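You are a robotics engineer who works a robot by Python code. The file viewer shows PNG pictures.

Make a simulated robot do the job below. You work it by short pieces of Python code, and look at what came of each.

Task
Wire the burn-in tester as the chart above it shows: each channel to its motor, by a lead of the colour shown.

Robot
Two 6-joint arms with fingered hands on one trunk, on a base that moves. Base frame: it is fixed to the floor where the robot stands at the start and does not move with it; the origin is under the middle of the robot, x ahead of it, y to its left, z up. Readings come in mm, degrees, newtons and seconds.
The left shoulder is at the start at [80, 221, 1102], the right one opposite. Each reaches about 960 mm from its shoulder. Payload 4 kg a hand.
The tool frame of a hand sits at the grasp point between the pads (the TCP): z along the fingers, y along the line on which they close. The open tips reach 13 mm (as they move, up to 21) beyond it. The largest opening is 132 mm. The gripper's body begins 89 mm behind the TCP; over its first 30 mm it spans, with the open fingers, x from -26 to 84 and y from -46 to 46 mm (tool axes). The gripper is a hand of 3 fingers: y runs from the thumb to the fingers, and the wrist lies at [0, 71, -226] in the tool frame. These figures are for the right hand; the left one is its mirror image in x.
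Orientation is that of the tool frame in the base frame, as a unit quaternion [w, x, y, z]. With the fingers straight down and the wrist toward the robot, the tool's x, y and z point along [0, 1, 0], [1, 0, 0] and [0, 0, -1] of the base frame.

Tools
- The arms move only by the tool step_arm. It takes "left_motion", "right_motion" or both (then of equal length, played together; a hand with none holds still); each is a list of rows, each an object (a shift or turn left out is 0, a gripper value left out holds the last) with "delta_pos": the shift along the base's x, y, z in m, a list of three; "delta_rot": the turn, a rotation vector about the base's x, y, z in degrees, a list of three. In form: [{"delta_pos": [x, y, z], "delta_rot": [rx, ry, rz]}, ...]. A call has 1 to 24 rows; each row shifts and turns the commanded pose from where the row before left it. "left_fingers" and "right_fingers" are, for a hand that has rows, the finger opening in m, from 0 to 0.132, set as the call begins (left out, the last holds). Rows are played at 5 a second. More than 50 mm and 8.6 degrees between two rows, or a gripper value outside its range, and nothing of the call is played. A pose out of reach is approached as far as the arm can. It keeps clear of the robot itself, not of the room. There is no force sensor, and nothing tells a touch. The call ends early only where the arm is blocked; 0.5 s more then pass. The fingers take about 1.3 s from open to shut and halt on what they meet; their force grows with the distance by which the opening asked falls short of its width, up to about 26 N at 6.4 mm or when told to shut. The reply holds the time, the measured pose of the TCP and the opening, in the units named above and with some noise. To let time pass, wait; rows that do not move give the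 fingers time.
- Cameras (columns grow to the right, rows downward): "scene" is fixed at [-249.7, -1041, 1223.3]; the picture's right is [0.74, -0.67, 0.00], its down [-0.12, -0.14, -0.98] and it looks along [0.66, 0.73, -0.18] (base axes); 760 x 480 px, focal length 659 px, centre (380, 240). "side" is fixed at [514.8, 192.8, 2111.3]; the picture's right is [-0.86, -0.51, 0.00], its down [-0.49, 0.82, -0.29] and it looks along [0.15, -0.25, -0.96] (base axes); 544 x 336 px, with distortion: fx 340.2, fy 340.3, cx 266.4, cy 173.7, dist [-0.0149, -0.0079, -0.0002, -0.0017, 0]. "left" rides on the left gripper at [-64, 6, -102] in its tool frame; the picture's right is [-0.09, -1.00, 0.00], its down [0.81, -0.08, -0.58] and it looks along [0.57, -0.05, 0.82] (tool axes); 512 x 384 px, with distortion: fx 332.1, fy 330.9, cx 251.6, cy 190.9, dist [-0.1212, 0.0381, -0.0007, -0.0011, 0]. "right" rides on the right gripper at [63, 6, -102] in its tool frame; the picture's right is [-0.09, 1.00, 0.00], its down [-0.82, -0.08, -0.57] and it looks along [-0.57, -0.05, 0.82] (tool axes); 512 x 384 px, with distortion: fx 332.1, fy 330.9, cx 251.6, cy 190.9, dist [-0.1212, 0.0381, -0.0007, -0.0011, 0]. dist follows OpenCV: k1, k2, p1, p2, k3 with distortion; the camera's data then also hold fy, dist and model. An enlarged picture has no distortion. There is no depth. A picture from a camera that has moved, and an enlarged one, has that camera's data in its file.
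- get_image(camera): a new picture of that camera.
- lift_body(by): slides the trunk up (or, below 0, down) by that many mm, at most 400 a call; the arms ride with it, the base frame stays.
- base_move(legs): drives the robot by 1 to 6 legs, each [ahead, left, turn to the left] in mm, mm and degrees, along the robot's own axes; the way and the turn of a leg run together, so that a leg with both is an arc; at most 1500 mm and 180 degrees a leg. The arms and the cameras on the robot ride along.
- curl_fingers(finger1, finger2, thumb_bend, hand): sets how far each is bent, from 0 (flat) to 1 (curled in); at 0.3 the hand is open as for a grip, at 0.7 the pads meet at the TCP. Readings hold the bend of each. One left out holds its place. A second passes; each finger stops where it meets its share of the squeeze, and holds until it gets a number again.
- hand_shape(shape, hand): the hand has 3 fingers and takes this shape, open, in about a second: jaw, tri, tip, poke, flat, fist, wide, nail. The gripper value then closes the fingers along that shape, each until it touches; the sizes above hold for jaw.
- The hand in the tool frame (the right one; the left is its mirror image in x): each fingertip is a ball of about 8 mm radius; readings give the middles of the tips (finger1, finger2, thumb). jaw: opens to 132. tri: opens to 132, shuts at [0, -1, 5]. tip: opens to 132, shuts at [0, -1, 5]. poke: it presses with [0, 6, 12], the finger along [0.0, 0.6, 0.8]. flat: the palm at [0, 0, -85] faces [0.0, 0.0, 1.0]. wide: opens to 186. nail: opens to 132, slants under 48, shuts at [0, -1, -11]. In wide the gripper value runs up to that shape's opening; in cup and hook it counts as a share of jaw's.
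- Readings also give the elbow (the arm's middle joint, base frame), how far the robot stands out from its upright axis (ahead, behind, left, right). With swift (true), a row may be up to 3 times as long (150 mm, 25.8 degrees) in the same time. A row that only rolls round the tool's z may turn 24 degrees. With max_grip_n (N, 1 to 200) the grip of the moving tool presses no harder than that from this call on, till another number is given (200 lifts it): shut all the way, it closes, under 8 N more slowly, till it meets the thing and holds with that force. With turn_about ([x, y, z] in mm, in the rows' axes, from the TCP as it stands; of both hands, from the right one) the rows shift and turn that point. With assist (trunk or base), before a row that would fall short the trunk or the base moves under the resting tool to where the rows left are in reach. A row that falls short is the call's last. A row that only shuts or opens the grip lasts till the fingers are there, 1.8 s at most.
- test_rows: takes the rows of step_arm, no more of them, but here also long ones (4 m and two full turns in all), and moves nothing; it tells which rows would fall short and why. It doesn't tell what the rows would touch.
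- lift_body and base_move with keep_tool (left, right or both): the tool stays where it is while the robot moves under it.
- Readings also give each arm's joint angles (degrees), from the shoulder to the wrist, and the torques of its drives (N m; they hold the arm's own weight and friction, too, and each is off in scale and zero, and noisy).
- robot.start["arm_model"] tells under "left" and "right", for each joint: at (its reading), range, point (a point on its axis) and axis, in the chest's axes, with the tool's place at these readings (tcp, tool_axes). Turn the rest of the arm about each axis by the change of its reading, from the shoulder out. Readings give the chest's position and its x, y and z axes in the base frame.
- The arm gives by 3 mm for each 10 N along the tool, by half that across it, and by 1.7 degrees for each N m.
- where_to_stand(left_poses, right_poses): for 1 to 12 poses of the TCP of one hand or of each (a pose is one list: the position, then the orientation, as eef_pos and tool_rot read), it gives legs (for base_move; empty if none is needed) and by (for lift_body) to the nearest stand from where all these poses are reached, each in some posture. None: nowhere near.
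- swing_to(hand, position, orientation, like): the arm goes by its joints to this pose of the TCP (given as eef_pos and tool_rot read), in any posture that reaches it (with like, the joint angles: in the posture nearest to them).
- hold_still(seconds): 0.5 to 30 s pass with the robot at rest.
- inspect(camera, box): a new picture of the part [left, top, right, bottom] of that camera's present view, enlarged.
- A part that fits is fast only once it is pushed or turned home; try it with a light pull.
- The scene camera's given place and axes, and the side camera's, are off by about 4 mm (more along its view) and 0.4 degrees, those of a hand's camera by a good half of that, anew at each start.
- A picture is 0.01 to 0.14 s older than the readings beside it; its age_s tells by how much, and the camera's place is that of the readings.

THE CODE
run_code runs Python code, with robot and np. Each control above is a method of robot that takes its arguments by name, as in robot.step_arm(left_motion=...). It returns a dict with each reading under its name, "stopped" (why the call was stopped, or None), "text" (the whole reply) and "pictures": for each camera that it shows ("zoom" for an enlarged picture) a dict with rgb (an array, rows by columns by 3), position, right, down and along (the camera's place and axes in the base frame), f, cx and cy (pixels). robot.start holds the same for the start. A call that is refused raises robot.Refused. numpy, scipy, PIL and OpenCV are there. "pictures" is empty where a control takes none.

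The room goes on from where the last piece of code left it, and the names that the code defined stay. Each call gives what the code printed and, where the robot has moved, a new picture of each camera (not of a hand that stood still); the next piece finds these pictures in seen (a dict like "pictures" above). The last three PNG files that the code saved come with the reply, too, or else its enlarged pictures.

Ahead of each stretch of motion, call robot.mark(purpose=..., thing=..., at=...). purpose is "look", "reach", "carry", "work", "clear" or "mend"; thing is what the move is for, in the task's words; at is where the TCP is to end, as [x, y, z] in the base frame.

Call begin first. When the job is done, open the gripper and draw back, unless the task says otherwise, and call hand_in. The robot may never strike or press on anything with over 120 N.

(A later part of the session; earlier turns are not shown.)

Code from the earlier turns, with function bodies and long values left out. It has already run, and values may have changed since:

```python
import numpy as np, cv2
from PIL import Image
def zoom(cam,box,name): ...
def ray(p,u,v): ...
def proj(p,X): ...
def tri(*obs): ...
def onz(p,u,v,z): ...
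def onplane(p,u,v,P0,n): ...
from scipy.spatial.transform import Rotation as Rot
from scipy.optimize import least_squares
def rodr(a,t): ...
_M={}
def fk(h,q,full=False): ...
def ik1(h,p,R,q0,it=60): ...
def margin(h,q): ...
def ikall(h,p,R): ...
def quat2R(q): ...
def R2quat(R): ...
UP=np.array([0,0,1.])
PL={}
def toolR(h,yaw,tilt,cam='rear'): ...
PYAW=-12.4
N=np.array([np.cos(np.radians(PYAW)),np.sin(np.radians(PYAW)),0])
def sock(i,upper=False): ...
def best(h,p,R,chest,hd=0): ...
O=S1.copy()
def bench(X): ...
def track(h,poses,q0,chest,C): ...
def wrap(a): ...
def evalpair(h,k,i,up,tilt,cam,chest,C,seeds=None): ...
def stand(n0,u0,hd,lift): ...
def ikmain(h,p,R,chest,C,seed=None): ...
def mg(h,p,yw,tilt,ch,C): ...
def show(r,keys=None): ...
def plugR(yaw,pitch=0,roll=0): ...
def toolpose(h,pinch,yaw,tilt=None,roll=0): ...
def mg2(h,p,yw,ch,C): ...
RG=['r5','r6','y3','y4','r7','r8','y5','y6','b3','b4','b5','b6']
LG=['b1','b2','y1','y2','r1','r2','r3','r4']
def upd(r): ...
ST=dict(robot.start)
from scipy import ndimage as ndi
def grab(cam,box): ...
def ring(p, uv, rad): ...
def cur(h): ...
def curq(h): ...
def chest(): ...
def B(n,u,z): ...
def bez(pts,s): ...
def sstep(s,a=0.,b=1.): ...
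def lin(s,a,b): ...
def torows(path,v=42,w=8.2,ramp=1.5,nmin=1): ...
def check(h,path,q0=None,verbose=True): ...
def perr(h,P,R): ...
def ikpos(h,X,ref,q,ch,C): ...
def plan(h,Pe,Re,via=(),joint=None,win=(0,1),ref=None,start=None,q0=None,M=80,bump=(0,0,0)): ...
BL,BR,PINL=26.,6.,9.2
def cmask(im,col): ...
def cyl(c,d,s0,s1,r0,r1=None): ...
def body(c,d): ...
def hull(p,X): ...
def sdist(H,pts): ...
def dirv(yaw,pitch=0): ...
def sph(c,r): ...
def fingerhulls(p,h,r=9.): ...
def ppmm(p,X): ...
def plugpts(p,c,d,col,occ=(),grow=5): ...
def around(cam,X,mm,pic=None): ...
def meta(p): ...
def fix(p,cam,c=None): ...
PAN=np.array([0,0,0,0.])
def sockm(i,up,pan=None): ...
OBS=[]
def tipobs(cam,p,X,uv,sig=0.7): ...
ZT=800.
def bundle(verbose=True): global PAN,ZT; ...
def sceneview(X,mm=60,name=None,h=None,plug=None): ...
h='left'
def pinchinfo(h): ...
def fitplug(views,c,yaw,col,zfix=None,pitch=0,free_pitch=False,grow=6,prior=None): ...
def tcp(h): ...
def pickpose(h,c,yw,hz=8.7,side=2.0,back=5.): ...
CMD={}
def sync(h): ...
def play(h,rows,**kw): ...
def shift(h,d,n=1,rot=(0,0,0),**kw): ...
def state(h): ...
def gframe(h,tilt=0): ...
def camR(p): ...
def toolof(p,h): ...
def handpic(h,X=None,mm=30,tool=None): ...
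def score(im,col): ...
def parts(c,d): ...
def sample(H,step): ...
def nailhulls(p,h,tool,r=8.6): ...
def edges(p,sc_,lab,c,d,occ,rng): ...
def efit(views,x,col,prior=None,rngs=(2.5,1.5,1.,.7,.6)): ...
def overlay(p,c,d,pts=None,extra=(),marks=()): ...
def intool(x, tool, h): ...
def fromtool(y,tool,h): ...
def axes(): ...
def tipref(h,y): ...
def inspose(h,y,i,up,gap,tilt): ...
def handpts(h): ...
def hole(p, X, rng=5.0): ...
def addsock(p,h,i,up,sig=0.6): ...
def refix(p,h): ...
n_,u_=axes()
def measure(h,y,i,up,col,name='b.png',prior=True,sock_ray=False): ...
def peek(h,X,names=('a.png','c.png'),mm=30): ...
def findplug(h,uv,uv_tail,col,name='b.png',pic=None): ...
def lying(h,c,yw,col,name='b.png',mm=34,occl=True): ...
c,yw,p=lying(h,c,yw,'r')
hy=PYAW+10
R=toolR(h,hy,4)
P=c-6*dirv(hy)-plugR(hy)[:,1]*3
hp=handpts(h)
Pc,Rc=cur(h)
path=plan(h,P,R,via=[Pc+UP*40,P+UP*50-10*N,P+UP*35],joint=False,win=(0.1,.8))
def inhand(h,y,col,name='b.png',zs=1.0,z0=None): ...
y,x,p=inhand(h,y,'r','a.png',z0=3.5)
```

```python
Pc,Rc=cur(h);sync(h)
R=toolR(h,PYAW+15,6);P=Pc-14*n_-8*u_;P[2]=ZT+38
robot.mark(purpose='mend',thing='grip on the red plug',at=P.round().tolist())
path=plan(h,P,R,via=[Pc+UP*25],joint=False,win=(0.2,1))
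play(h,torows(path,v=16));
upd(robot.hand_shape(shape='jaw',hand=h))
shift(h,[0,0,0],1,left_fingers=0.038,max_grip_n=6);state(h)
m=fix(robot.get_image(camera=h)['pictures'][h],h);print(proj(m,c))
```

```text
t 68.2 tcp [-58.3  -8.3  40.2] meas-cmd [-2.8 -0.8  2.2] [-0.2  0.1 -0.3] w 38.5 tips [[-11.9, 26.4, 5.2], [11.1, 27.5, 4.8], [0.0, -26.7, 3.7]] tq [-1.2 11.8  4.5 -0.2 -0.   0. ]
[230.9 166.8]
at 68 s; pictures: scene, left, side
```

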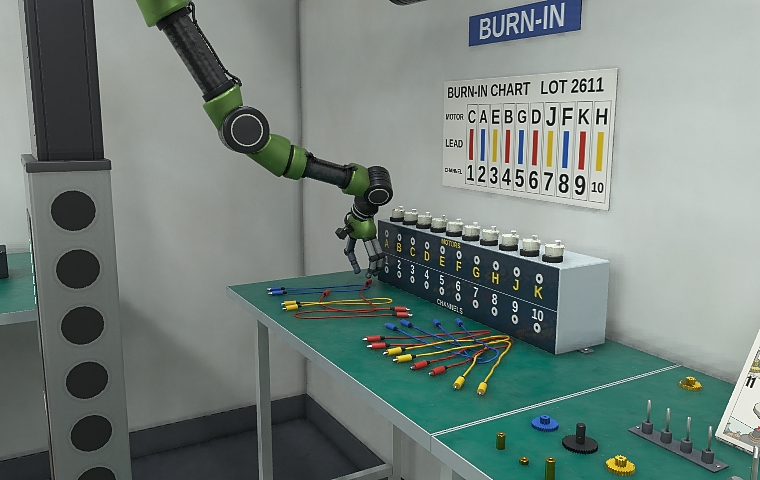

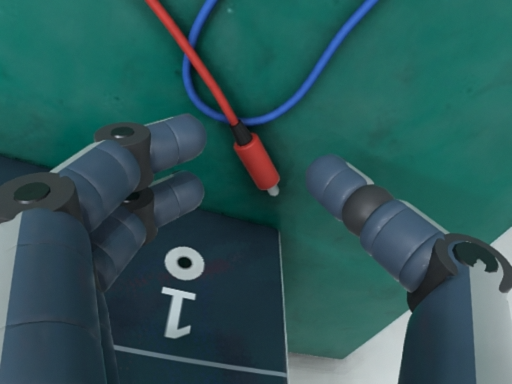

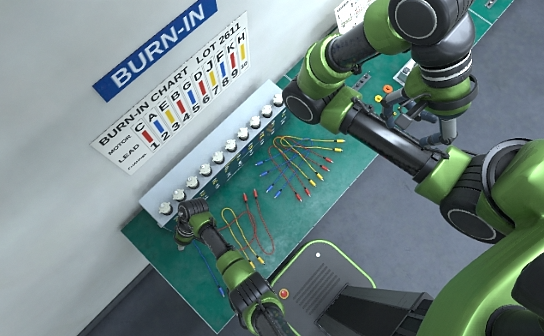

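```python
def gframe(h,tilt=0): return toolR(h,0,tilt).T,np.array([0,0,8.5])
def nailhulls(p,h,tool,r=8.4):
    P,R=tool;out=[];ft=ST[h+'_fingertips']
    for t,dv in ((ft[0],(0,.72,-.69)),(ft[1],(0,.72,-.69)),(ft[2],(0,-.62,-.78))):
        t=np.array(t)-(np.array(dv) if dv[1]<0 else 0)*1.0;out.append(hull(p,np.r_[sph(P+R@t,r),sph(P+R@(t+24*np.array(dv)),r+.5)]))
    return out
def handpts(h):
    m=1 if h=='right' else -1
    return np.array([[-12*m,12,5,7.7],[0,-12,4,7.7],[-12*m,46,-40,9],[0,-48,-38,10],[0,0,-125,28],[0,22,-112,26],[0,-22,-112,26],[66*m,6,-104,22],[0,30,-175,35],[0,71,-226,50]],float)
def gripR(h,yaw,tilt,roll=0):
    # roll > 0: the thumb's side goes down
    return Rot.from_rotvec(dirv(yaw)*roll*(-1 if h=='left' else 1),degrees=True).as_matrix()@toolR(h,yaw,tilt)
def nails(h,P,R,w):
    m=1 if h=='right' else -1;yy=w/2+7.7
    return [P+R@np.array(t) for t in ([12*m,yy,13.7],[-12*m,yy,13.7],[0,-yy-.8,14.3])]
def drawplan(p,h,P,R,w0,name):
    im=p['rgb'].copy()
    for a,b in zip(nails(h,P,R,w0),nails(h,P,R,7)):
        X=np.r_[[a+R@np.array([dx,dy,0]) for dx in(-4.5,4.5) for dy in(-4,4)],[b+R@np.array([dx,dy,0]) for dx in(-4.5,4.5) for dy in(-2,2)]]
        cv2.polylines(im,[hull(p,X).round().astype(np.int32)],True,(255,255,255),1,cv2.LINE_AA)
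    Image.fromarray(im).save(name)
c,yw=findplug(h,(257,162),(241,133),'r');c,yw,p=lying(h,c,yw,'r',mm=45)
for hy in (20,28,yw-PYAW):
    R=gripR(h,PYAW+hy,6,2);P=c-6*dirv(PYAW+hy);P[2]=ZT+14.8
    print(hy,[(round(bench(P+R@q[:3])[0]+q[3]-PAN[0])) for q in handpts(h)],[round(a[2]-ZT,1) for a in nails(h,P,R,7)],ikmain(h,P,R,*chest()))
drawplan(p,h,P,R,24,'a.png')
```

```text
plug [-42.8 -14.9   8.5] yaw 45.2 {'med': 0.06, 'inl': 1.0, 'n': [[141, 25, 57]], 'sd': [0.12, 0.05, 0.14, 0.2, 0.36]}
20 [-27, -46, -19, -61, -36, -29, -44, -99, -24, -1] [np.float64(0.3), np.float64(2.8), np.float64(0.2)] [ -6.9  29.5  34.9 -36.2 -81.3 -49.6]
28 [-25, -47, -13, -66, -35, -26, -46, -94, -20, 9] [np.float64(0.3), np.float64(2.8), np.float64(0.2)] [ -6.8  33.2  28.4 -33.6 -83.  -42.1]
45.2394059228098 [-24, -49, -3, -76, -33, -18, -49, -79, -10, 29] [np.float64(0.3), np.float64(2.8), np.float64(0.2)] None
at 68 s; pictures: b.png, a.png
```

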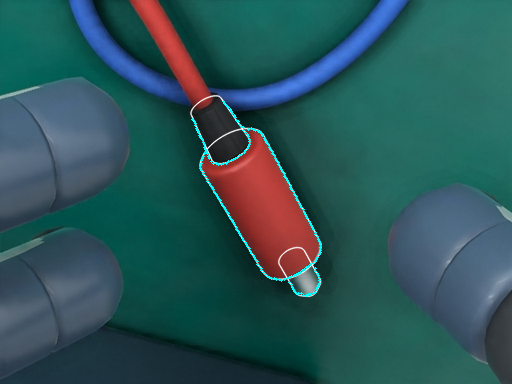

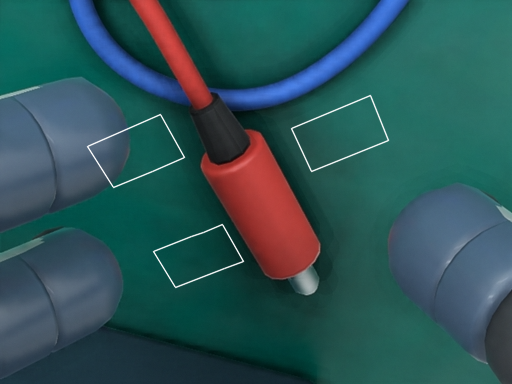

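```python
def mg3(h,c,yw,dz,ch,C,tilt=6,back=6.5):
    P=c-back*dirv(yw)+UP*(8.8+dz);q=ikmain(h,P,gripR(h,yw,tilt,2),ch,C)
    return -99 if q is None else int(margin(h,q))
ch0,C=chest();print(ch0,ST['trunk travel left (down, up)'])
for dl in (-45,-25,0,20):
    ch=ch0+UP*dl
    print(dl,'now',mg3('left',c,yw,0,ch,C))
    for hh,G,lo,hi in (('left',LG,range(1,6),(1,2,3,4,5)),('right',RG,range(5,11),(4,6,7,8,9,10))):
        print(dl,hh,' '.join('%s:%d/%d'%(k,mg3(hh,PL[k][0]+2*UP,PL[k][1],0,ch,C),mg3(hh,PL[k][0],PL[k][1],32,ch,C)) for k in G),
        'low',[mg3(hh,sockm(i,0)-13*N,PYAW,0,ch,C) for i in lo],'up',[mg3(hh,sockm(i,1)-35*N,PYAW,0,ch,C) for i in hi])
```

```text
[ 222.   113.3 1531.6] [-786.0, 54.0]
-45 now 15
-45 left b1:4/0 b2:6/2 y1:16/12 y2:21/17 r1:-2/-7 r2:-3/-8 r3:30/26 r4:29/24 low [30, 27, 26, 27, -99] up [15, 12, 9, 8, 8]
-45 right r5:32/28 r6:28/24 y3:18/14 y4:15/11 r7:4/0 r8:2/-2 y5:-3/-9 y6:-2/-8 b3:1/1 b4:2/2 b5:29/28 b6:32/30 low [26, 26, 28, 31, 35, 40] up [8, 10, 13, 16, 20, 25]
-25 now 21
-25 left b1:7/2 b2:9/4 y1:18/14 y2:24/20 r1:1/-3 r2:0/-5 r3:34/29 r4:32/27 low [33, 31, 30, 16, -99] up [18, 14, 12, 10, 11]
-25 right r5:34/30 r6:31/27 y3:21/16 y4:18/13 r7:8/3 r8:5/0 y5:0/-5 y6:1/-4 b3:0/1 b4:2/2 b5:31/29 b6:34/31 low [24, 30, 31, 34, 38, 43] up [11, 12, 15, 19, 23, 28]
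0 now -99
0 left b1:11/6 b2:13/8 y1:22/18 y2:27/23 r1:7/0 r2:4/0 r3:39/33 r4:35/31 low [38, 36, 24, -99, -99] up [21, 18, 15, 14, 15]
0 right r5:38/34 r6:34/30 y3:24/20 y4:21/17 r7:12/7 r8:9/4 y5:4/-1 y6:7/0 b3:0/0 b4:2/2 b5:33/31 b6:37/33 low [-99, 28, 36, 39, 43, 43] up [15, 16, 18, 22, 26, 31]
20 now -99
20 left b1:14/9 b2:16/11 y1:25/21 y2:30/26 r1:11/4 r2:8/2 r3:29/37 r4:21/35 low [34, 25, -99, -99, -99] up [24, 20, 18, 17, 19]
20 right r5:40/36 r6:37/33 y3:27/23 y4:24/20 r7:15/10 r8:13/7 y5:9/2 y6:13/4 b3:0/0 b4:2/2 b5:36/32 b6:40/35 low [-99, -99, 28, 35, 36, 34] up [18, 19, 21, 25, 29, 34]
at 68 s; pictures: none, as the robot has not moved
```

```python
def go(h,P,R,via=(),v=42,w=8.2,ramp=1.5,nmin=1,minm=0.,kw={},fromcmd=False,**pk):
    if not fromcmd: sync(h)
    path=plan(h,P,R,via=via,start=CMD[h],**pk);Q=check(h,path)
    assert Q is not None,'path not tracked'
    m=_M[h];mg=np.minimum(Q-m['lo'],m['hi']-Q)[len(Q)//10:].min();assert mg>minm,('margin',mg)
    r=play(h,torows(path,v=v,w=w,ramp=ramp,nmin=nmin),**kw);state(h);return r
R=gripR(h,yw,6,2);P=c-6.3*dirv(yw)+R@np.array([0,.4,0]);P[2]=ZT+14.3
robot.mark(purpose='mend',thing='grip on the red plug',at=P.round().tolist())
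upd(robot.lift_body(by=-25,keep_tool='left'))
go(h,P,R,via=[P+UP*28,P+UP*18],v=12,joint=False,win=(0,.6),kw=dict(left_fingers=0.023))
print([round(a[2]-ZT,1) for a in nails(h,*cur(h),23)])
ps=sceneview(c,40,'c.png',h,(c,dirv(yw)))
p=handpic(h,tool=[6,0,8],mm=36);Image.fromarray(overlay(p,c,dirv(yw))).save('a.png');print(bench(p['tool'][0])-UP*(ZT-O[2]))
```

```text
margins [ 99.   88.4  26.5 126.8  15.  113.8] |J6|min 91.0 elbow z 1173.0 hand low 43 panel -4 q end [ -6.1  35.5  28.5 -26.5 -92.5 -30.6]
t 71.3 tcp [-45.7 -10.6  14.5] meas-cmd [ 1.2 -0.5  0.2] [ 0.3 -0.3  0.2] w 24.0 tips [[-11.8, 19.4, 5.3], [12.1, 18.5, 5.0], [0.2, -20.3, 3.6]] tq [-1.6 13.4  3.   0.1 -0.  -0. ]
[np.float64(0.2), np.float64(2.8), np.float64(-0.4)]
[-44.8 -10.8  14.6]
at 71 s; pictures: scene, right, left, side, c.png, a.png
```

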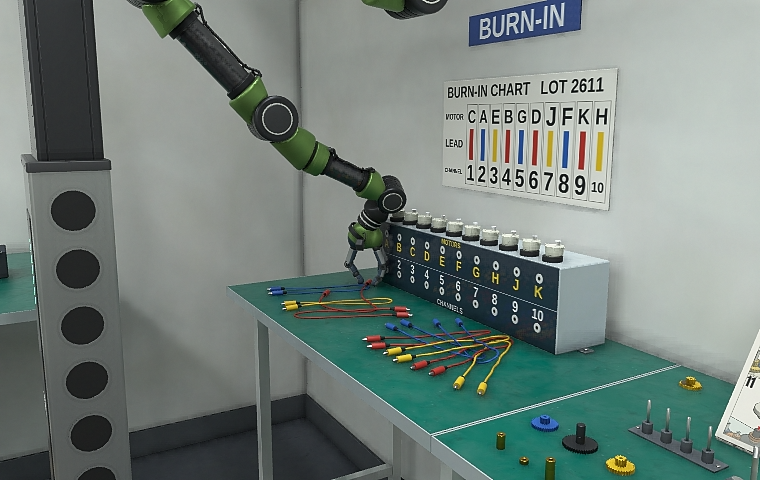

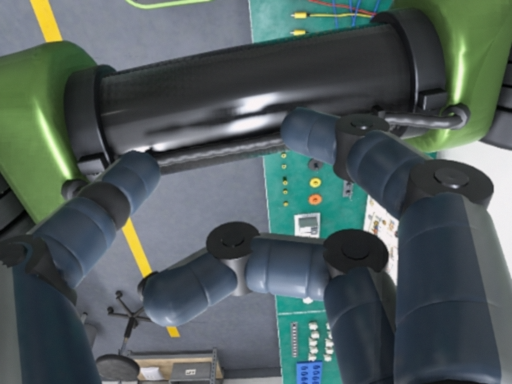

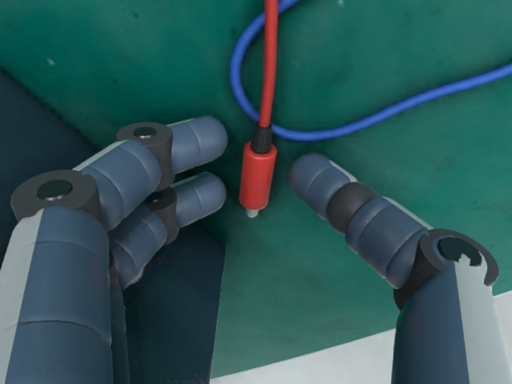

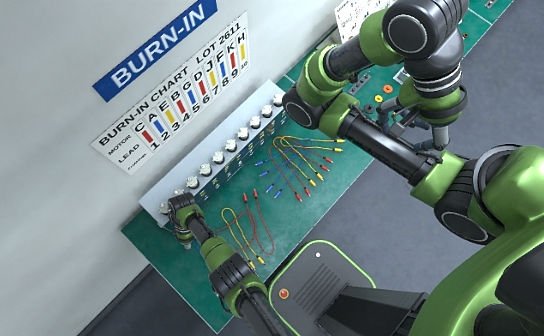

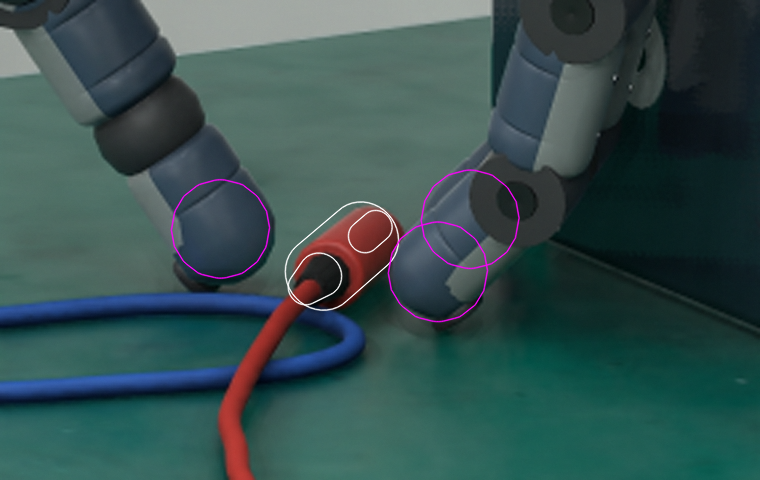

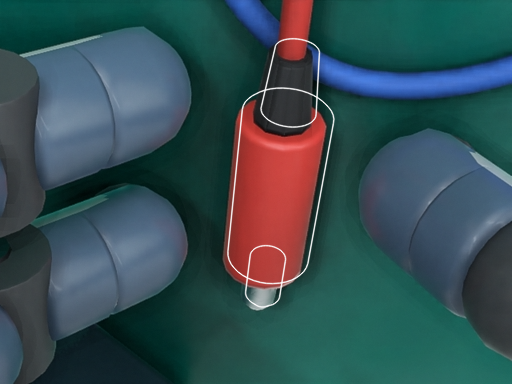

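```python
shift(h,[0,0,-1.1]);state(h)
shift(h,[0,0,0],1,left_fingers=0.0,max_grip_n=6);state(h)
def inhand(h,y,col,name='b.png',zs=1.0,z0=None,mm=32):
    p=handpic(h,tool=[-7 if h=='right' else 7,0,9],mm=mm);occ=nailhulls(p,h,p['tool'],8.2);z0=y[2] if z0 is None else z0
    try: x,E,q=efit([(p,occ)],fromtool(np.array(y,float),p['tool'],h),col,prior=lambda x:[(intool(x,p['tool'],h)[2]-z0)/zs])
    except ValueError:
        Image.fromarray(p['rgb']).save(name);raise
    y2=intool(x,p['tool'],h)
    print('in hand',y2,q,'world',bench(x[:3])-UP*(ZT-O[2]),'pitch',x[4].round(1))
    if name: Image.fromarray(np.hstack([p['rgb'][:,70:-70],overlay(p,x[:3],dirv(x[3],x[4]),E[0])[:,70:-70]])).save(name)
    return y2,x,p
y,x,p=inhand(h,[6,0,-8.5,4,-6],'r')
ps=sceneview(c,40,'c.png')
```

```text
t 71.9 tcp [-45.9 -10.8  14.7] meas-cmd [ 1.1 -0.7  1.5] [ 0.6 -0.   0.3] w 23.0 tips [[-12.1, 19.7, 4.9], [12.1, 20.3, 6.4], [0.2, -20.3, 3.6]] tq [-1.7 12.4  3.2  0.3  0.5  0.1]
t 73.2 tcp [-44.7 -10.2  14.2] meas-cmd [ 2.2 -0.1  1. ] [ 0.4 -0.2  0.2] w 8.4 tips [[-11.9, 12.1, 4.7], [11.9, 10.1, 5.0], [-0.5, -12.5, 4.0]] tq [-0.7 12.2  3.2  0.2  0.1 -0.1]
in hand [ 4.3  1.3 -9.1  5.3 -6.9] {'med': 0.06, 'inl': 0.92, 'n': [[69, 15, 48]], 'sd': [0.37, 0.29, 0.55, 0.23, 0.6]} world [-42.4 -14.2   5.8] pitch -0.8
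at 73 s; pictures: scene, left, side, b.png, c.png
```

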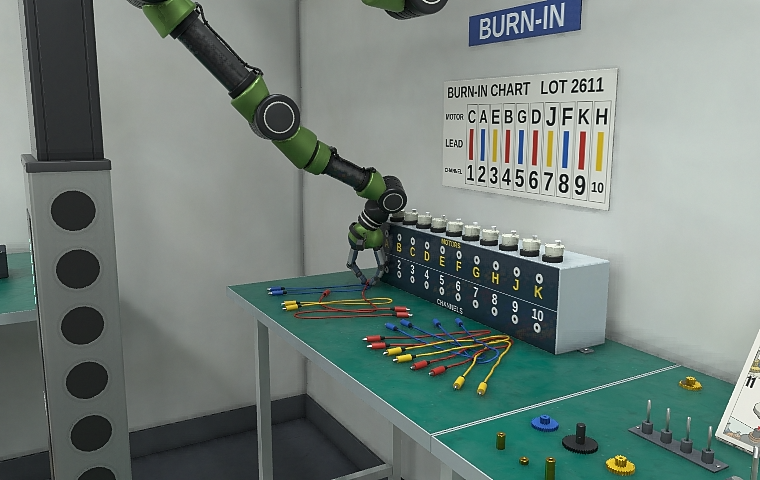

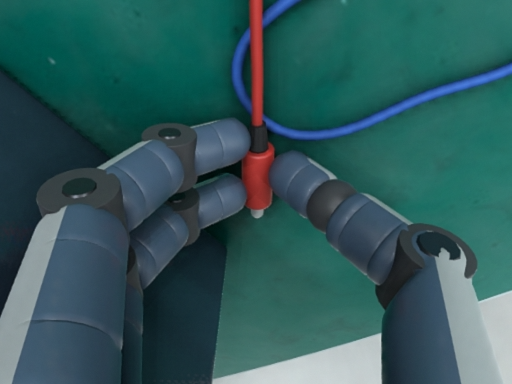

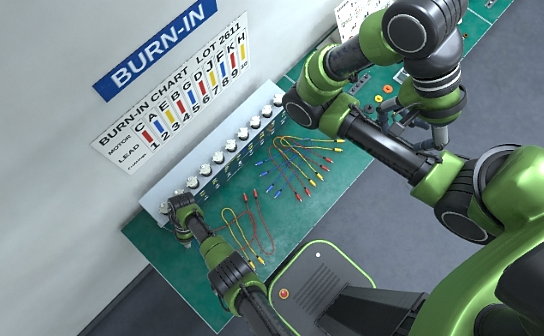

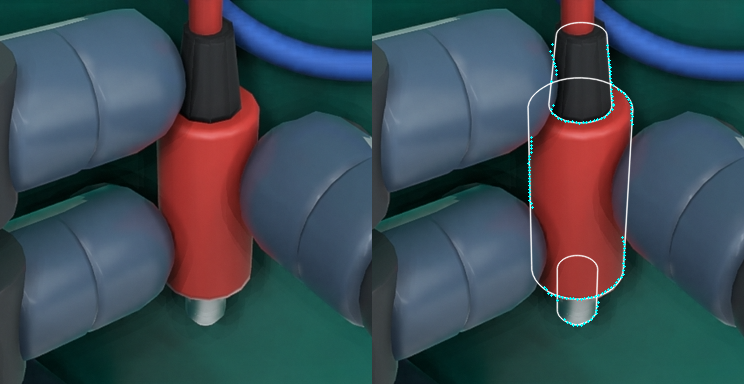

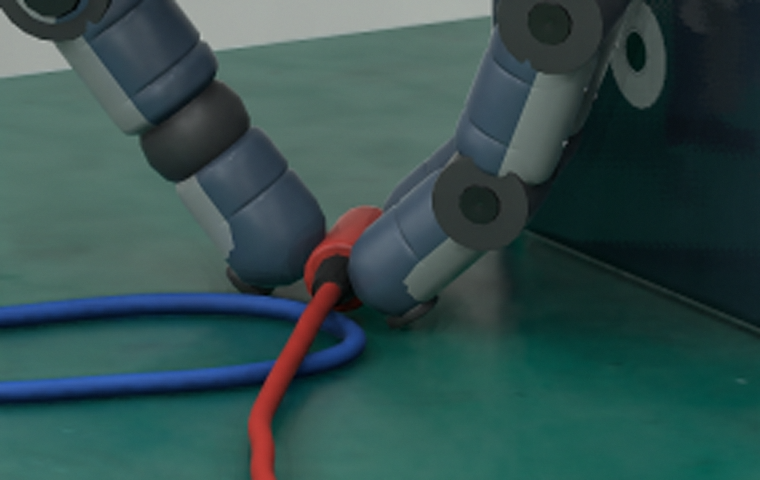

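```python
def alignR(h,y,pitch=0.,roll=0.):
    # tool orientation that lays the held plug along the socket's axis
    Gp=gframe(h)[0]@plugR(y[3],y[4]);return plugR(PYAW+PAN[3],pitch,roll)@Gp.T
def inspose(h,y,i,up,gap,pitch=0.,roll=0.):
    n,u=axes();R=alignR(h,y,pitch,roll);return sockm(i,up)-gap*n-R@tipref(h,y),R
def measure(h,y,i,up,col,name='b.png',z0=None,zs=0.7,sock_ray=True,mm=40):
    p=handpic(h,tool=[-13 if h=='right' else 13,0,9],mm=mm);occ=nailhulls(p,h,p['tool'],8.2);z0=y[2] if z0 is None else z0
    try: x,E,q=efit([(p,occ)],fromtool(np.array(y,float),p['tool'],h),col,prior=lambda x:[(intool(x,p['tool'],h)[2]-z0)/zs])
    except ValueError:
        Image.fromarray(p['rgb']).save(name);raise
    y2=intool(x,p['tool'],h);n_,u_=axes();S=sockm(i,up)
    if sock_ray:
        uv=addsock(p,h,i,up);o,d=ray(p,*uv);S2=o+d*((S-o)@d);print('socket seen off by',(S2-S)@np.array([n_,u_,UP]).T);S=S2
    tip=x[:3]+dirv(x[3],x[4])*(BL/2+PINL);e=(tip-S)@np.array([n_,u_,UP]).T
    print('in hand',y2,q,'\n tip-socket',e,'yaw %.1f pitch %.1f'%(wrap(x[3]-PYAW-PAN[3]),x[4]))
    if name: Image.fromarray(np.hstack([p['rgb'][:,70:-70],overlay(p,x[:3],dirv(x[3],x[4]),E[0],marks=[proj(p,S)])[:,70:-70]])).save(name)
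    return y2,e,p,x
P,R=inspose(h,y,1,0,7)
robot.mark(purpose='carry',thing='red lead, plug for channel 1',at=P.round().tolist())
Pc,Rc=CMD[h];ref=gframe(h)[1]
go(h,P,R,via=[Pc+Rc@ref+UP*30,P+R@ref-22*n_],v=14,w=7,joint=False,win=(0.15,.95),fromcmd=True)
y,e,p,x=measure(h,y,1,0,'r',z0=-9)
ps=sceneview(x[:3]+10*n_,40)
Image.fromarray(overlay(ps,x[:3],dirv(x[3],x[4]),marks=[proj(ps,sockm(1,0))])).save('c.png');Image.fromarray(ps['rgb']).save('a.png')
```

```text
margins [ 97.4  86.   29.4 122.2  18.4  96.9] |J6|min 79.0 elbow z 1172.0 hand low 42 panel -5 q end [ -9.5  20.7  58.2 -41.8 -79.2 -74.9]
t 75.7 tcp [-32.3   3.   45.2] meas-cmd [ 0.5 -1.7 -1.8] [ 0.2 -0.2 -0. ] w 5.2 tips [[-11.9, 12.1, 4.7], [12.2, 9.0, 4.9], [-0.7, -10.8, 4.4]] tq [-1.1 12.1  5.5 -0.3  0.2 -0. ]
hole 1 0 r 3.13 pts 40
socket seen off by [0.8 0.9 0.9]
in hand [ 4.2  1.1 -9.9  8.6 -6.8] {'med': 0.06, 'inl': 0.95, 'n': [[61, 19, 38]], 'sd': [0.44, 0.1, 0.5, 0.23, 0.59]} 
 tip-socket [-6.  -2.5 -2.5] yaw 3.3 pitch 0.1
at 76 s; pictures: scene, left, side, b.png, c.png, a.png
```

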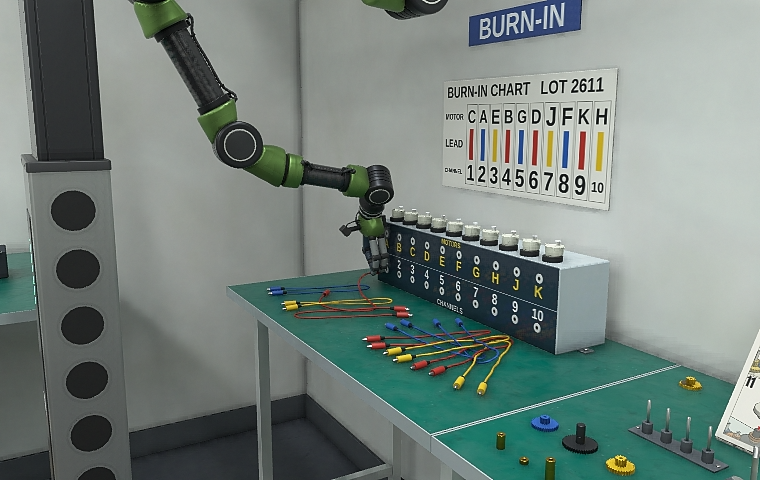

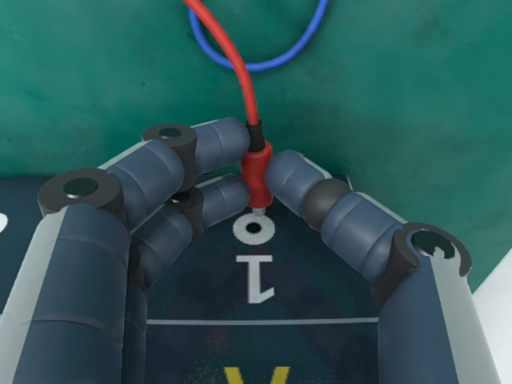

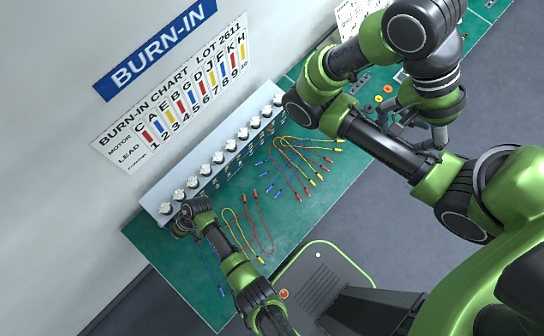

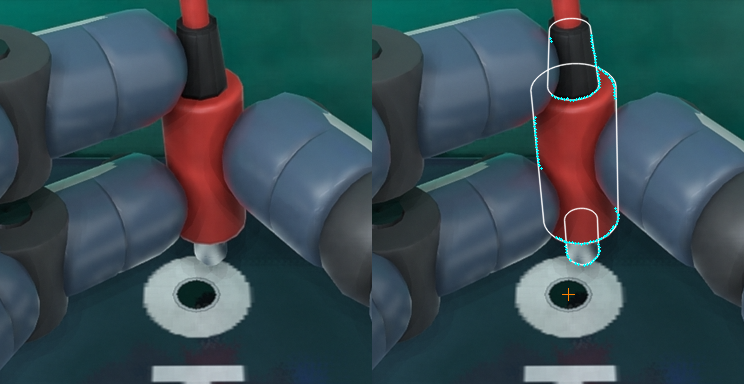

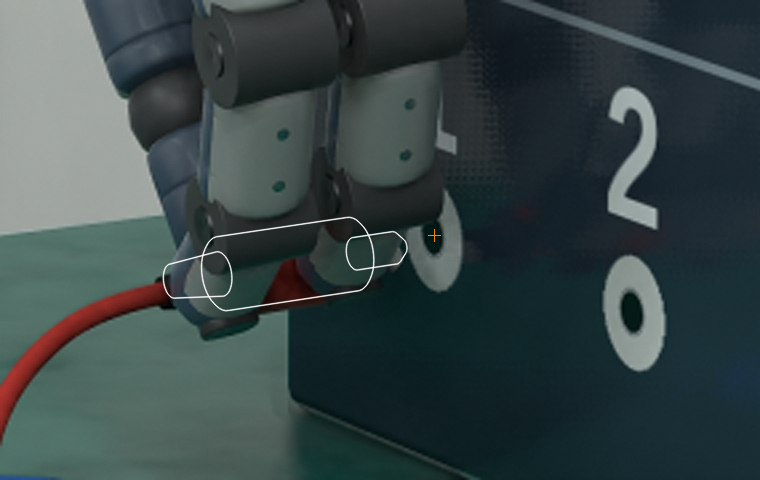

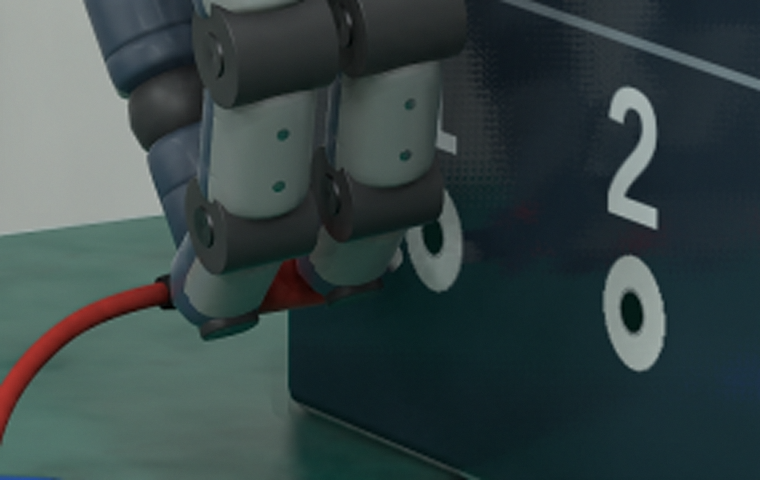

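```python
def ringsize(p,X):
    # radius of the white ring, were it at X
    g=cv2.GaussianBlur(p['rgb'].min(2).astype(np.float32),(0,0),0.8);n,u=axes();A=np.linspace(0,2*np.pi,120,endpoint=False);rr=np.arange(7.2,11.5,.04)
    uv=proj(p,X+rr[:,None,None]*(np.cos(A)[:,None]*u+np.sin(A)[:,None]*UP))
    pr=ndi.map_coordinates(g,[uv[...,1]-.5,uv[...,0]-.5],order=1,mode='nearest');hi=pr[:12].mean(0);lo=pr[-12:].mean(0)
    ok=(hi>0.75*np.median(hi))&(hi-lo>0.6*np.median(hi-lo));re=rr[(pr<(hi+lo)/2).argmax(0)]
    s=least_squares(lambda w:(w[0]+w[1]*np.cos(A)+w[2]*np.sin(A)-re)[ok],[9.2,0,0],loss='cauchy',f_scale=.12).x
    return s,int(ok.sum())
for i in (3,6,9):
    pp=sceneview(sockm(i,0),30);print(ringsize(pp,sockm(i,0)))
print('hand',ringsize(p,sockm(1,0)+0.8*n_+0.9*u_+0.9*UP))
def scenehulls(ps,h,tool):
    P,R=tool;out=[];ft=ST[h+'_fingertips']
    for t,dv,nl in ((ft[0],(0,.72,-.69),(0,0,8.3)),(ft[1],(0,.72,-.69),(0,0,8.3)),(ft[2],(0,-.62,-.78),(0,0,10))):
        t=np.array(t);dv=np.array(dv)
        out.append(hull(ps,np.r_[sph(P+R@t,8.3),sph(P+R@(t+24*dv),10),[P+R@(t+np.array(nl)+np.array([a,0,0.6])+b*dv*np.array([1,1,.3])) for a in(-5,5) for b in(-2,8)]]))
    return out
RING=9.25
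def joint(h,y,i,up,col,z0=None,zs=0.8,usescene=True,name='b.png',name2='c.png',addobs=True):
    p=handpic(h,tool=[-13 if h=='right' else 13,0,9],mm=40);z0=y[2] if z0 is None else z0
    n_,u_=axes();S=sockm(i,up);Bn=np.array([n_,u_,UP]).T
    uv,rad,npt=hole(p,S);o,d=ray(p,*uv);S2=o+d*((S-o)@d);okhole=npt>18 and 2.7<rad<3.6
    if not okhole: print('HOLE NOT SEEN',rad,npt);S2=S
    elif addobs: OBS.append((h,p['raw'],uv,('s',i,up),0.7))
    w,nr=ringsize(p,S2+0.45*n_);dist=np.linalg.norm(S2-o);dd=dist*(RING/w[0]-1) if nr>50 and okhole else 0.
    off=S2-S+d*np.clip(dd,-3,3)*0.5
    p['position']=p['position']-off;p['tool']=(p['tool'][0]-off,p['tool'][1]);occ=nailhulls(p,h,p['tool'],8.2)
    pr=lambda x:[(intool(x,p['tool'],h)[2]-z0)/zs]
    try: x,E,q=efit([(p,occ)],fromtool(np.array(y,float),p['tool'],h),col,prior=pr)
    except ValueError:
        Image.fromarray(p['rgb']).save(name);raise
    def rep(tag,x,q):
        e=(x[:3]+dirv(x[3],x[4])*(BL/2+PINL)-S)@Bn
        print(tag,'in hand',intool(x,p['tool'],h),'tip-socket',e,'yaw %.1f pitch %.1f'%(wrap(x[3]-PYAW-PAN[3]),x[4]),q['med'],q['inl'],q['n']);return e
    print('hole r',rad,npt,'pose off',(S2-S)@Bn,'ring',w.round(2).tolist(),nr,'depth by ring %.1f'%dd)
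    e=rep('hand ',x,q);x1=x.copy()
    if usescene:
        ps=sceneview(x[:3]+6*n_,40);occs=scenehulls(ps,h,p['tool'])
        try:
            x2,E2,q2=efit([(p,occ),(ps,occs)],x,col,prior=pr,rngs=(2,1.3,.9,.6));e2=rep('joint',x2,q2)
            if sum(q2['n'][1])>=8: x,e,E=x2,e2,E2
            if name2: Image.fromarray(np.vstack([ps['rgb'][130:370,100:660],overlay(ps,x2[:3],dirv(x2[3],x2[4]),E2[1],marks=[proj(ps,S)])[130:370,100:660]])).save(name2)
        except ValueError: print('no scene fit')
    if name: Image.fromarray(np.hstack([p['rgb'][:,70:-70],overlay(p,x[:3],dirv(x[3],x[4]),E[0],marks=[proj(p,S)])[:,70:-70]])).save(name)
    return intool(x,p['tool'],h),e,p,x
y,e,p,x=joint(h,y,1,0,'r',z0=-9.3,addobs=False)
```

```text
(array([ 9.2,  0. , -0.1]), 120)
(array([ 9.2,  0. , -0. ]), 120)
(array([ 9.2, -0.1, -0. ]), 120)
hand (array([ 9.2, -0.1,  0.2]), 109)
hole r 3.13 40 pose off [0.8 0.9 0.9] ring [9.2, -0.16, -0.26] 110 depth by ring 0.7
hand  in hand [  4.5   1.1 -10.3   8.6  -6.5] tip-socket [-6.  -2.5 -2.5] yaw 3.3 pitch 0.4 0.06 0.98 [[62, 19, 38]]
joint in hand [  4.7   1.2 -10.6   8.6  -6.3] tip-socket [-5.7 -2.5 -2.8] yaw 3.3 pitch 0.6 0.05 0.99 [[62, 19, 39], [17, 0, 0]]
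at 76 s; pictures: c.png, b.png
```

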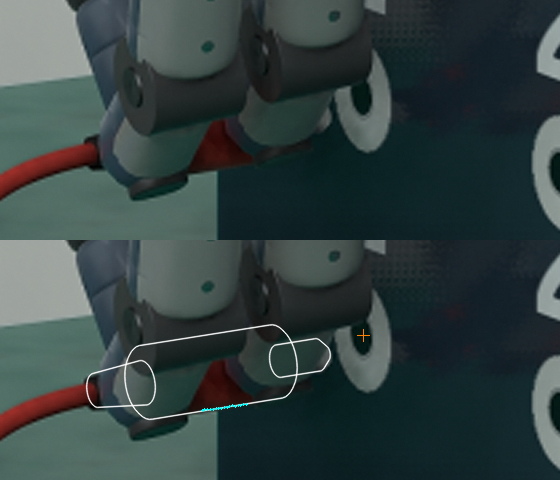

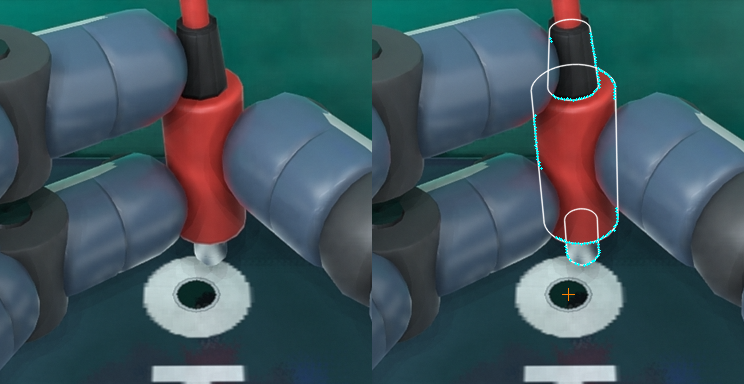

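```python
RING=9.2
def nudge(h,y,d,dyaw=0.,dpitch=0.,n=2,**kw):
    n_,u_=axes();P,R=CMD[h];t=R@tipref(h,y)
    Q=Rot.from_rotvec(UP*dyaw+u_*dpitch,degrees=True)
    return shift(h,d[0]*n_+d[1]*u_+d[2]*UP+t-Q.apply(t),n,Q.as_rotvec(degrees=True),**kw)
robot.mark(purpose='work',thing='red plug into channel 1',at=(cur(h)[0]+15*n_).round().tolist())
nudge(h,y,[2.8,2.5,3.0],-3.3,-0.6);state(h)
y,e,p,x=joint(h,y,1,0,'r')
```

```text
t 76.5 tcp [-29.6   5.2  49.1] meas-cmd [ 0.4 -0.4 -1.2] [0.  0.1 0.1] w 5.5 tips [[-11.9, 12.1, 4.7], [12.2, 9.0, 4.9], [-0.7, -10.8, 4.4]] tq [-0.4 12.1  5.  -0.3  0.2 -0. ]
hole r 3.2 31 pose off [0.3 0.5 0.3] ring [9.18, -0.14, -0.16] 96 depth by ring 0.3
hand  in hand [  4.9   1.3 -10.9   9.3  -5.4] tip-socket [-2.2 -0.3 -0.2] yaw 0.8 pitch 0.7 0.06 0.99 [[62, 20, 38]]
joint in hand [  4.7   1.2 -10.5   9.4  -5.7] tip-socket [-2.5 -0.4  0.1] yaw 0.9 pitch 0.5 0.06 0.99 [[63, 20, 38], [19, 0, 0]]
at 76 s; pictures: scene, left, side, c.png, b.png
```

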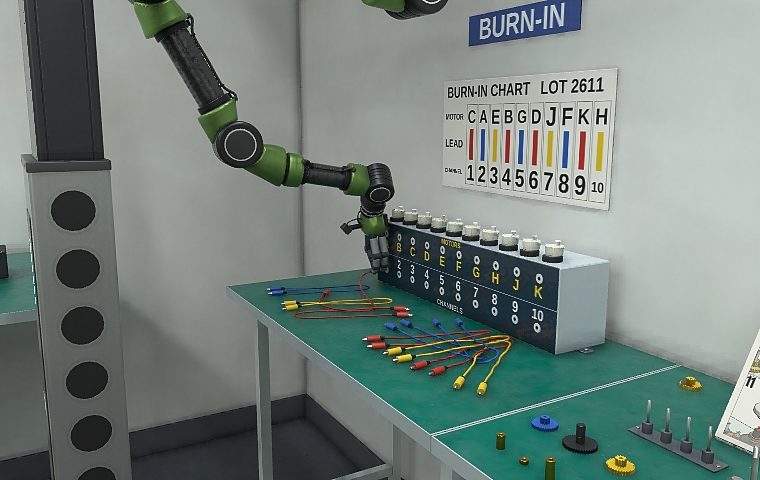

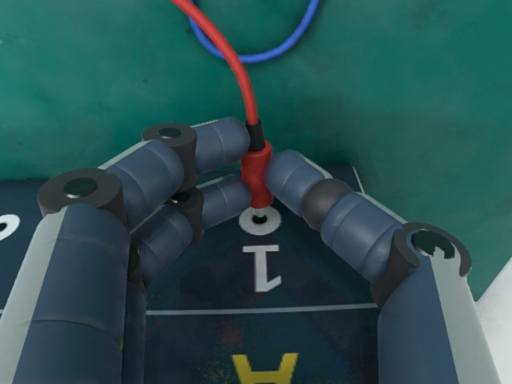

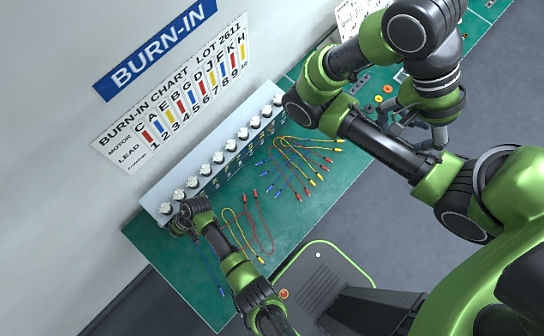

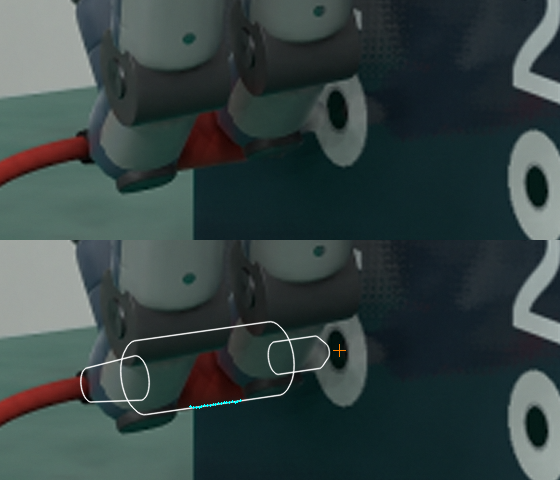

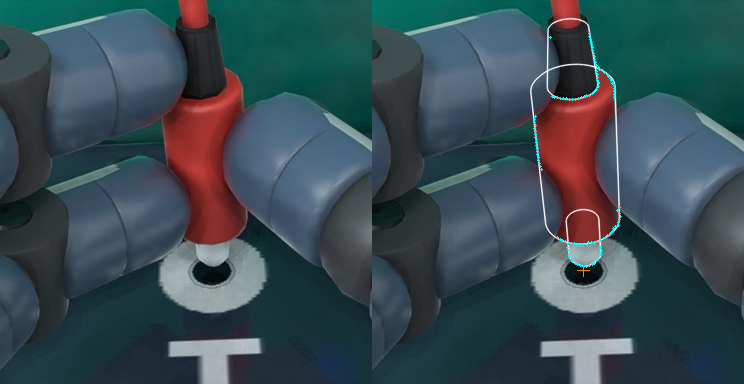

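```python
def after(h,y,i,up,col,name='b.png',name2='c.png',zs=0.8):
    p=handpic(h,tool=[-13 if h=='right' else 13,0,9],mm=36);n_,u_=axes();S=sockm(i,up);occ=nailhulls(p,h,p['tool'],8.2)
    x=fromtool(np.array(y,float),p['tool'],h);im=p['rgb']
    try:
        x,E,q=efit([(p,occ+[hull(p,cyl(x[:3],dirv(x[3],x[4]),BL/2+3,BL/2+PINL+3,3.6))])],x,col,prior=lambda x:[(intool(x,p['tool'],h)[2]-y[2])/zs])
        e=(x[:3]+dirv(x[3],x[4])*(BL/2)-S)@np.array([n_,u_,UP]).T
        print('in hand',intool(x,p['tool'],h),'face-socket',e,'yaw %.1f pitch %.1f'%(wrap(x[3]-PYAW-PAN[3]),x[4]),q['med'],q['inl'],q['n']);im=overlay(p,x[:3],dirv(x[3],x[4]),E[0],marks=[proj(p,S)])
    except ValueError: print('no fit')
    if name: Image.fromarray(np.hstack([p['rgb'][:,70:-70],im[:,70:-70]])).save(name)
    if name2: ps=sceneview(S-12*n_,40,name2)
    return intool(x,p['tool'],h),p,x
nudge(h,y,[6,0.4,0.1],n=3);state(h)
y2,p,x=after(h,y,1,0,'r')
```

```text
t 77.4 tcp [-24.9   6.5  49.8] meas-cmd [-0.9  0.5 -0.6] [0.1 0.  0.1] w 5.6 tips [[-11.9, 12.1, 4.7], [12.2, 9.0, 4.9], [-0.7, -10.8, 4.4]] tq [-0.9 14.   4.8 -0.4  0.8  0.3]
in hand [  4.6   1.1 -11.    9.1  -5.6] face-socket [-7.1  0.1  0.6] yaw 0.7 pitch 0.4 0.05 0.93 [[44, 0, 38]]
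at 77 s; pictures: scene, left, side, b.png, c.png
```

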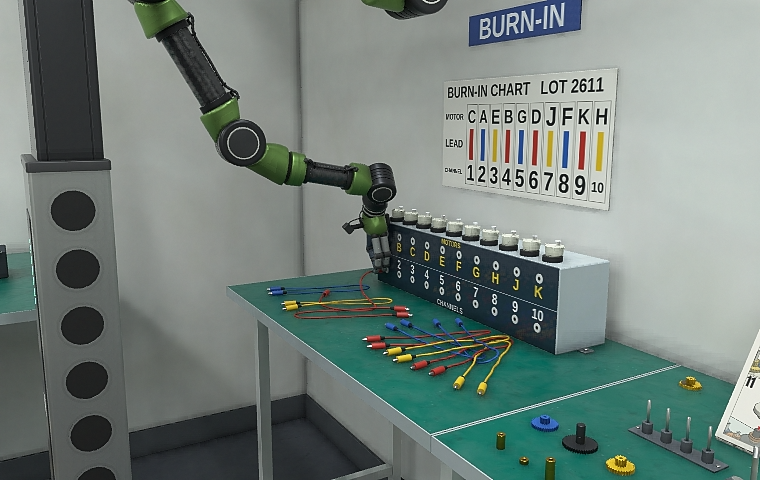

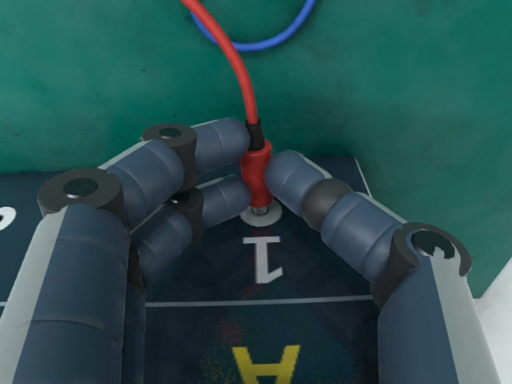

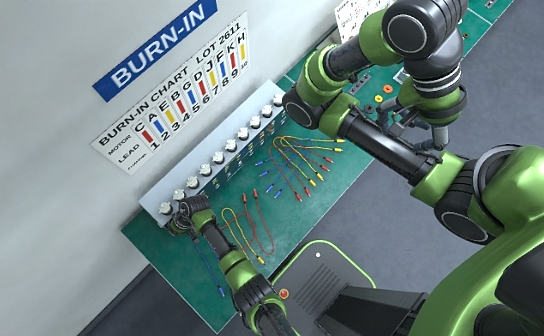

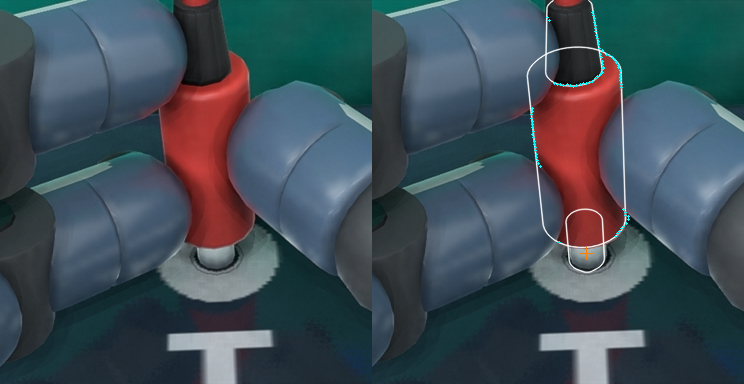

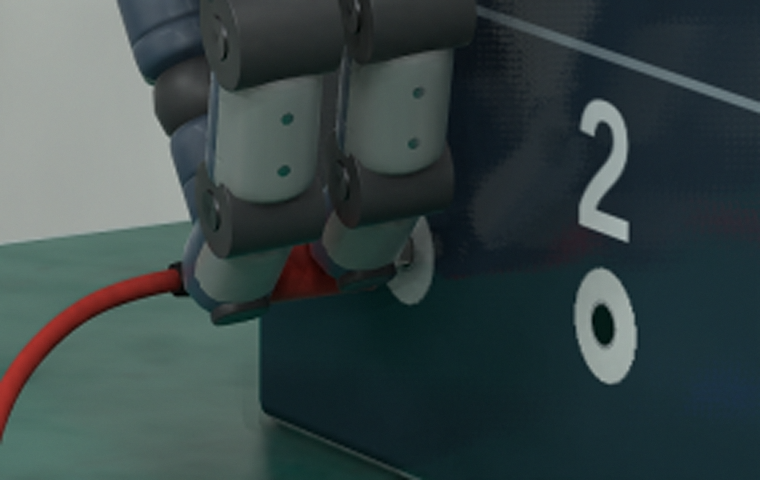

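```python
nudge(h,y,[6,0,0],n=3,max_grip_n=9);state(h)
y2,p,x=after(h,y,1,0,'r')
```

```text
t 78.3 tcp [-20.4   5.8  49.4] meas-cmd [-2.4 -0.2 -1. ] [0.2 0.4 0.1] w 5.5 tips [[-11.9, 12.1, 4.7], [12.2, 9.0, 4.9], [-0.7, -10.8, 4.4]] tq [ 0.4 15.9  5.8 -0.6  1.5  0.7]
in hand [  3.2   0.6 -11.1   9.9  -4.3] face-socket [-4.5  0.5  0.9] yaw 1.5 pitch 1.6 0.05 0.96 [[45, 0, 33]]
at 78 s; pictures: scene, left, side, b.png, c.png
```

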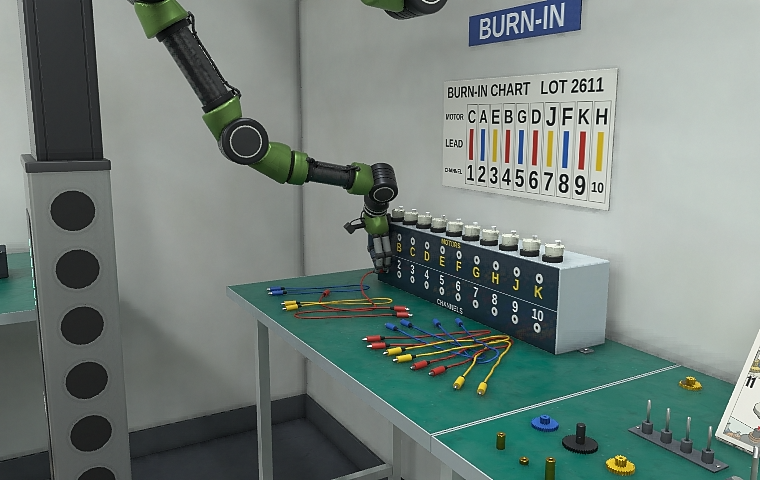

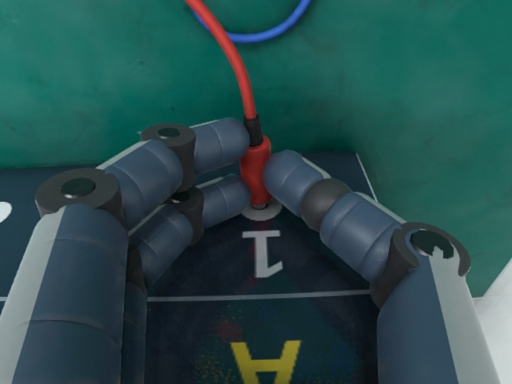

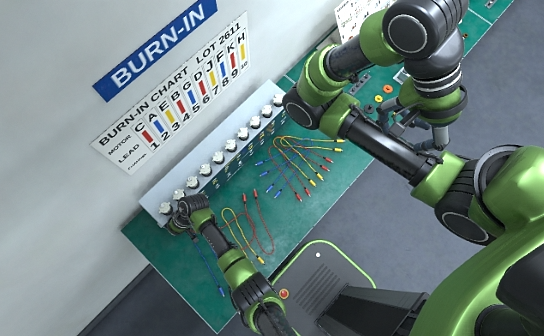

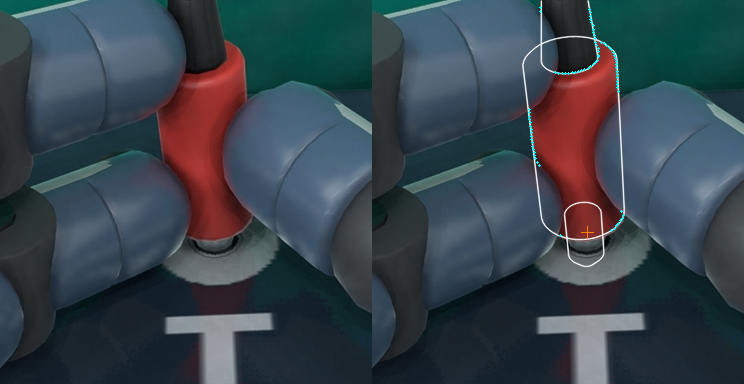

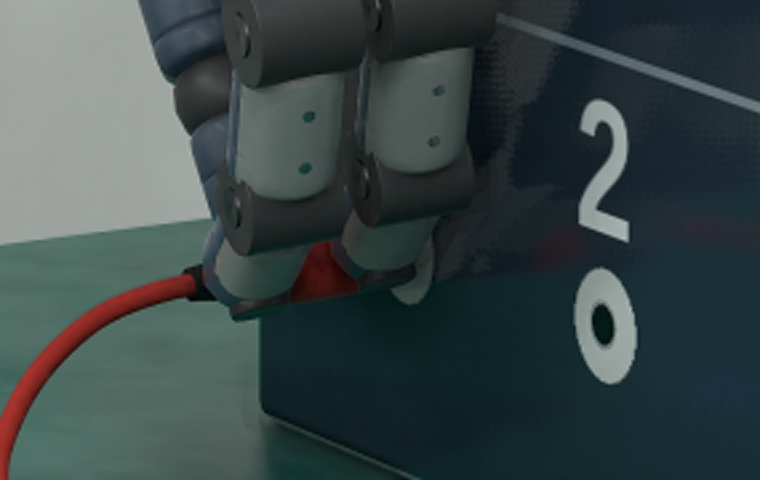

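```python
shift(h,[0,0,0],1,left_fingers=0.0,max_grip_n=16);state(h)
y2,p,x=after(h,y2,1,0,'r','a.png',None)
nudge(h,y,[4,0,0],n=2);state(h)
y2,p,x=after(h,y2,1,0,'r')
```

```text
t 78.6 tcp [-20.2   5.8  49.4] meas-cmd [-2.2 -0.2 -1. ] [0.2 0.4 0.1] w 5.5 tips [[-11.9, 12.1, 4.7], [12.2, 9.0, 4.9], [-0.7, -10.8, 4.4]] tq [ 0.  16.1  6.3 -0.6  1.5  0.7]
in hand [  3.3   0.5 -11.5   9.7  -3.7] face-socket [-4.2  0.6  0.8] yaw 1.4 pitch 2.3 0.03 0.95 [[42, 0, 32]]
t 79.4 tcp [-16.3   5.3  50.3] meas-cmd [-2.3 -0.7 -0.1] [0.2 0.4 0.1] w 5.3 tips [[-11.9, 11.5, 4.3], [11.9, 8.3, 5.1], [0.0, -10.4, 3.5]] tq [-0.4 15.8  6.2 -0.4  1.5  0.7]
in hand [ -3.8  -0.  -11.4   9.8 -16.6] face-socket [-7.5  1.6 -2.4] yaw 1.3 pitch -10.7 0.06 0.96 [[44, 12, 15]]
at 79 s; pictures: scene, left, side, a.png, b.png, c.png
```

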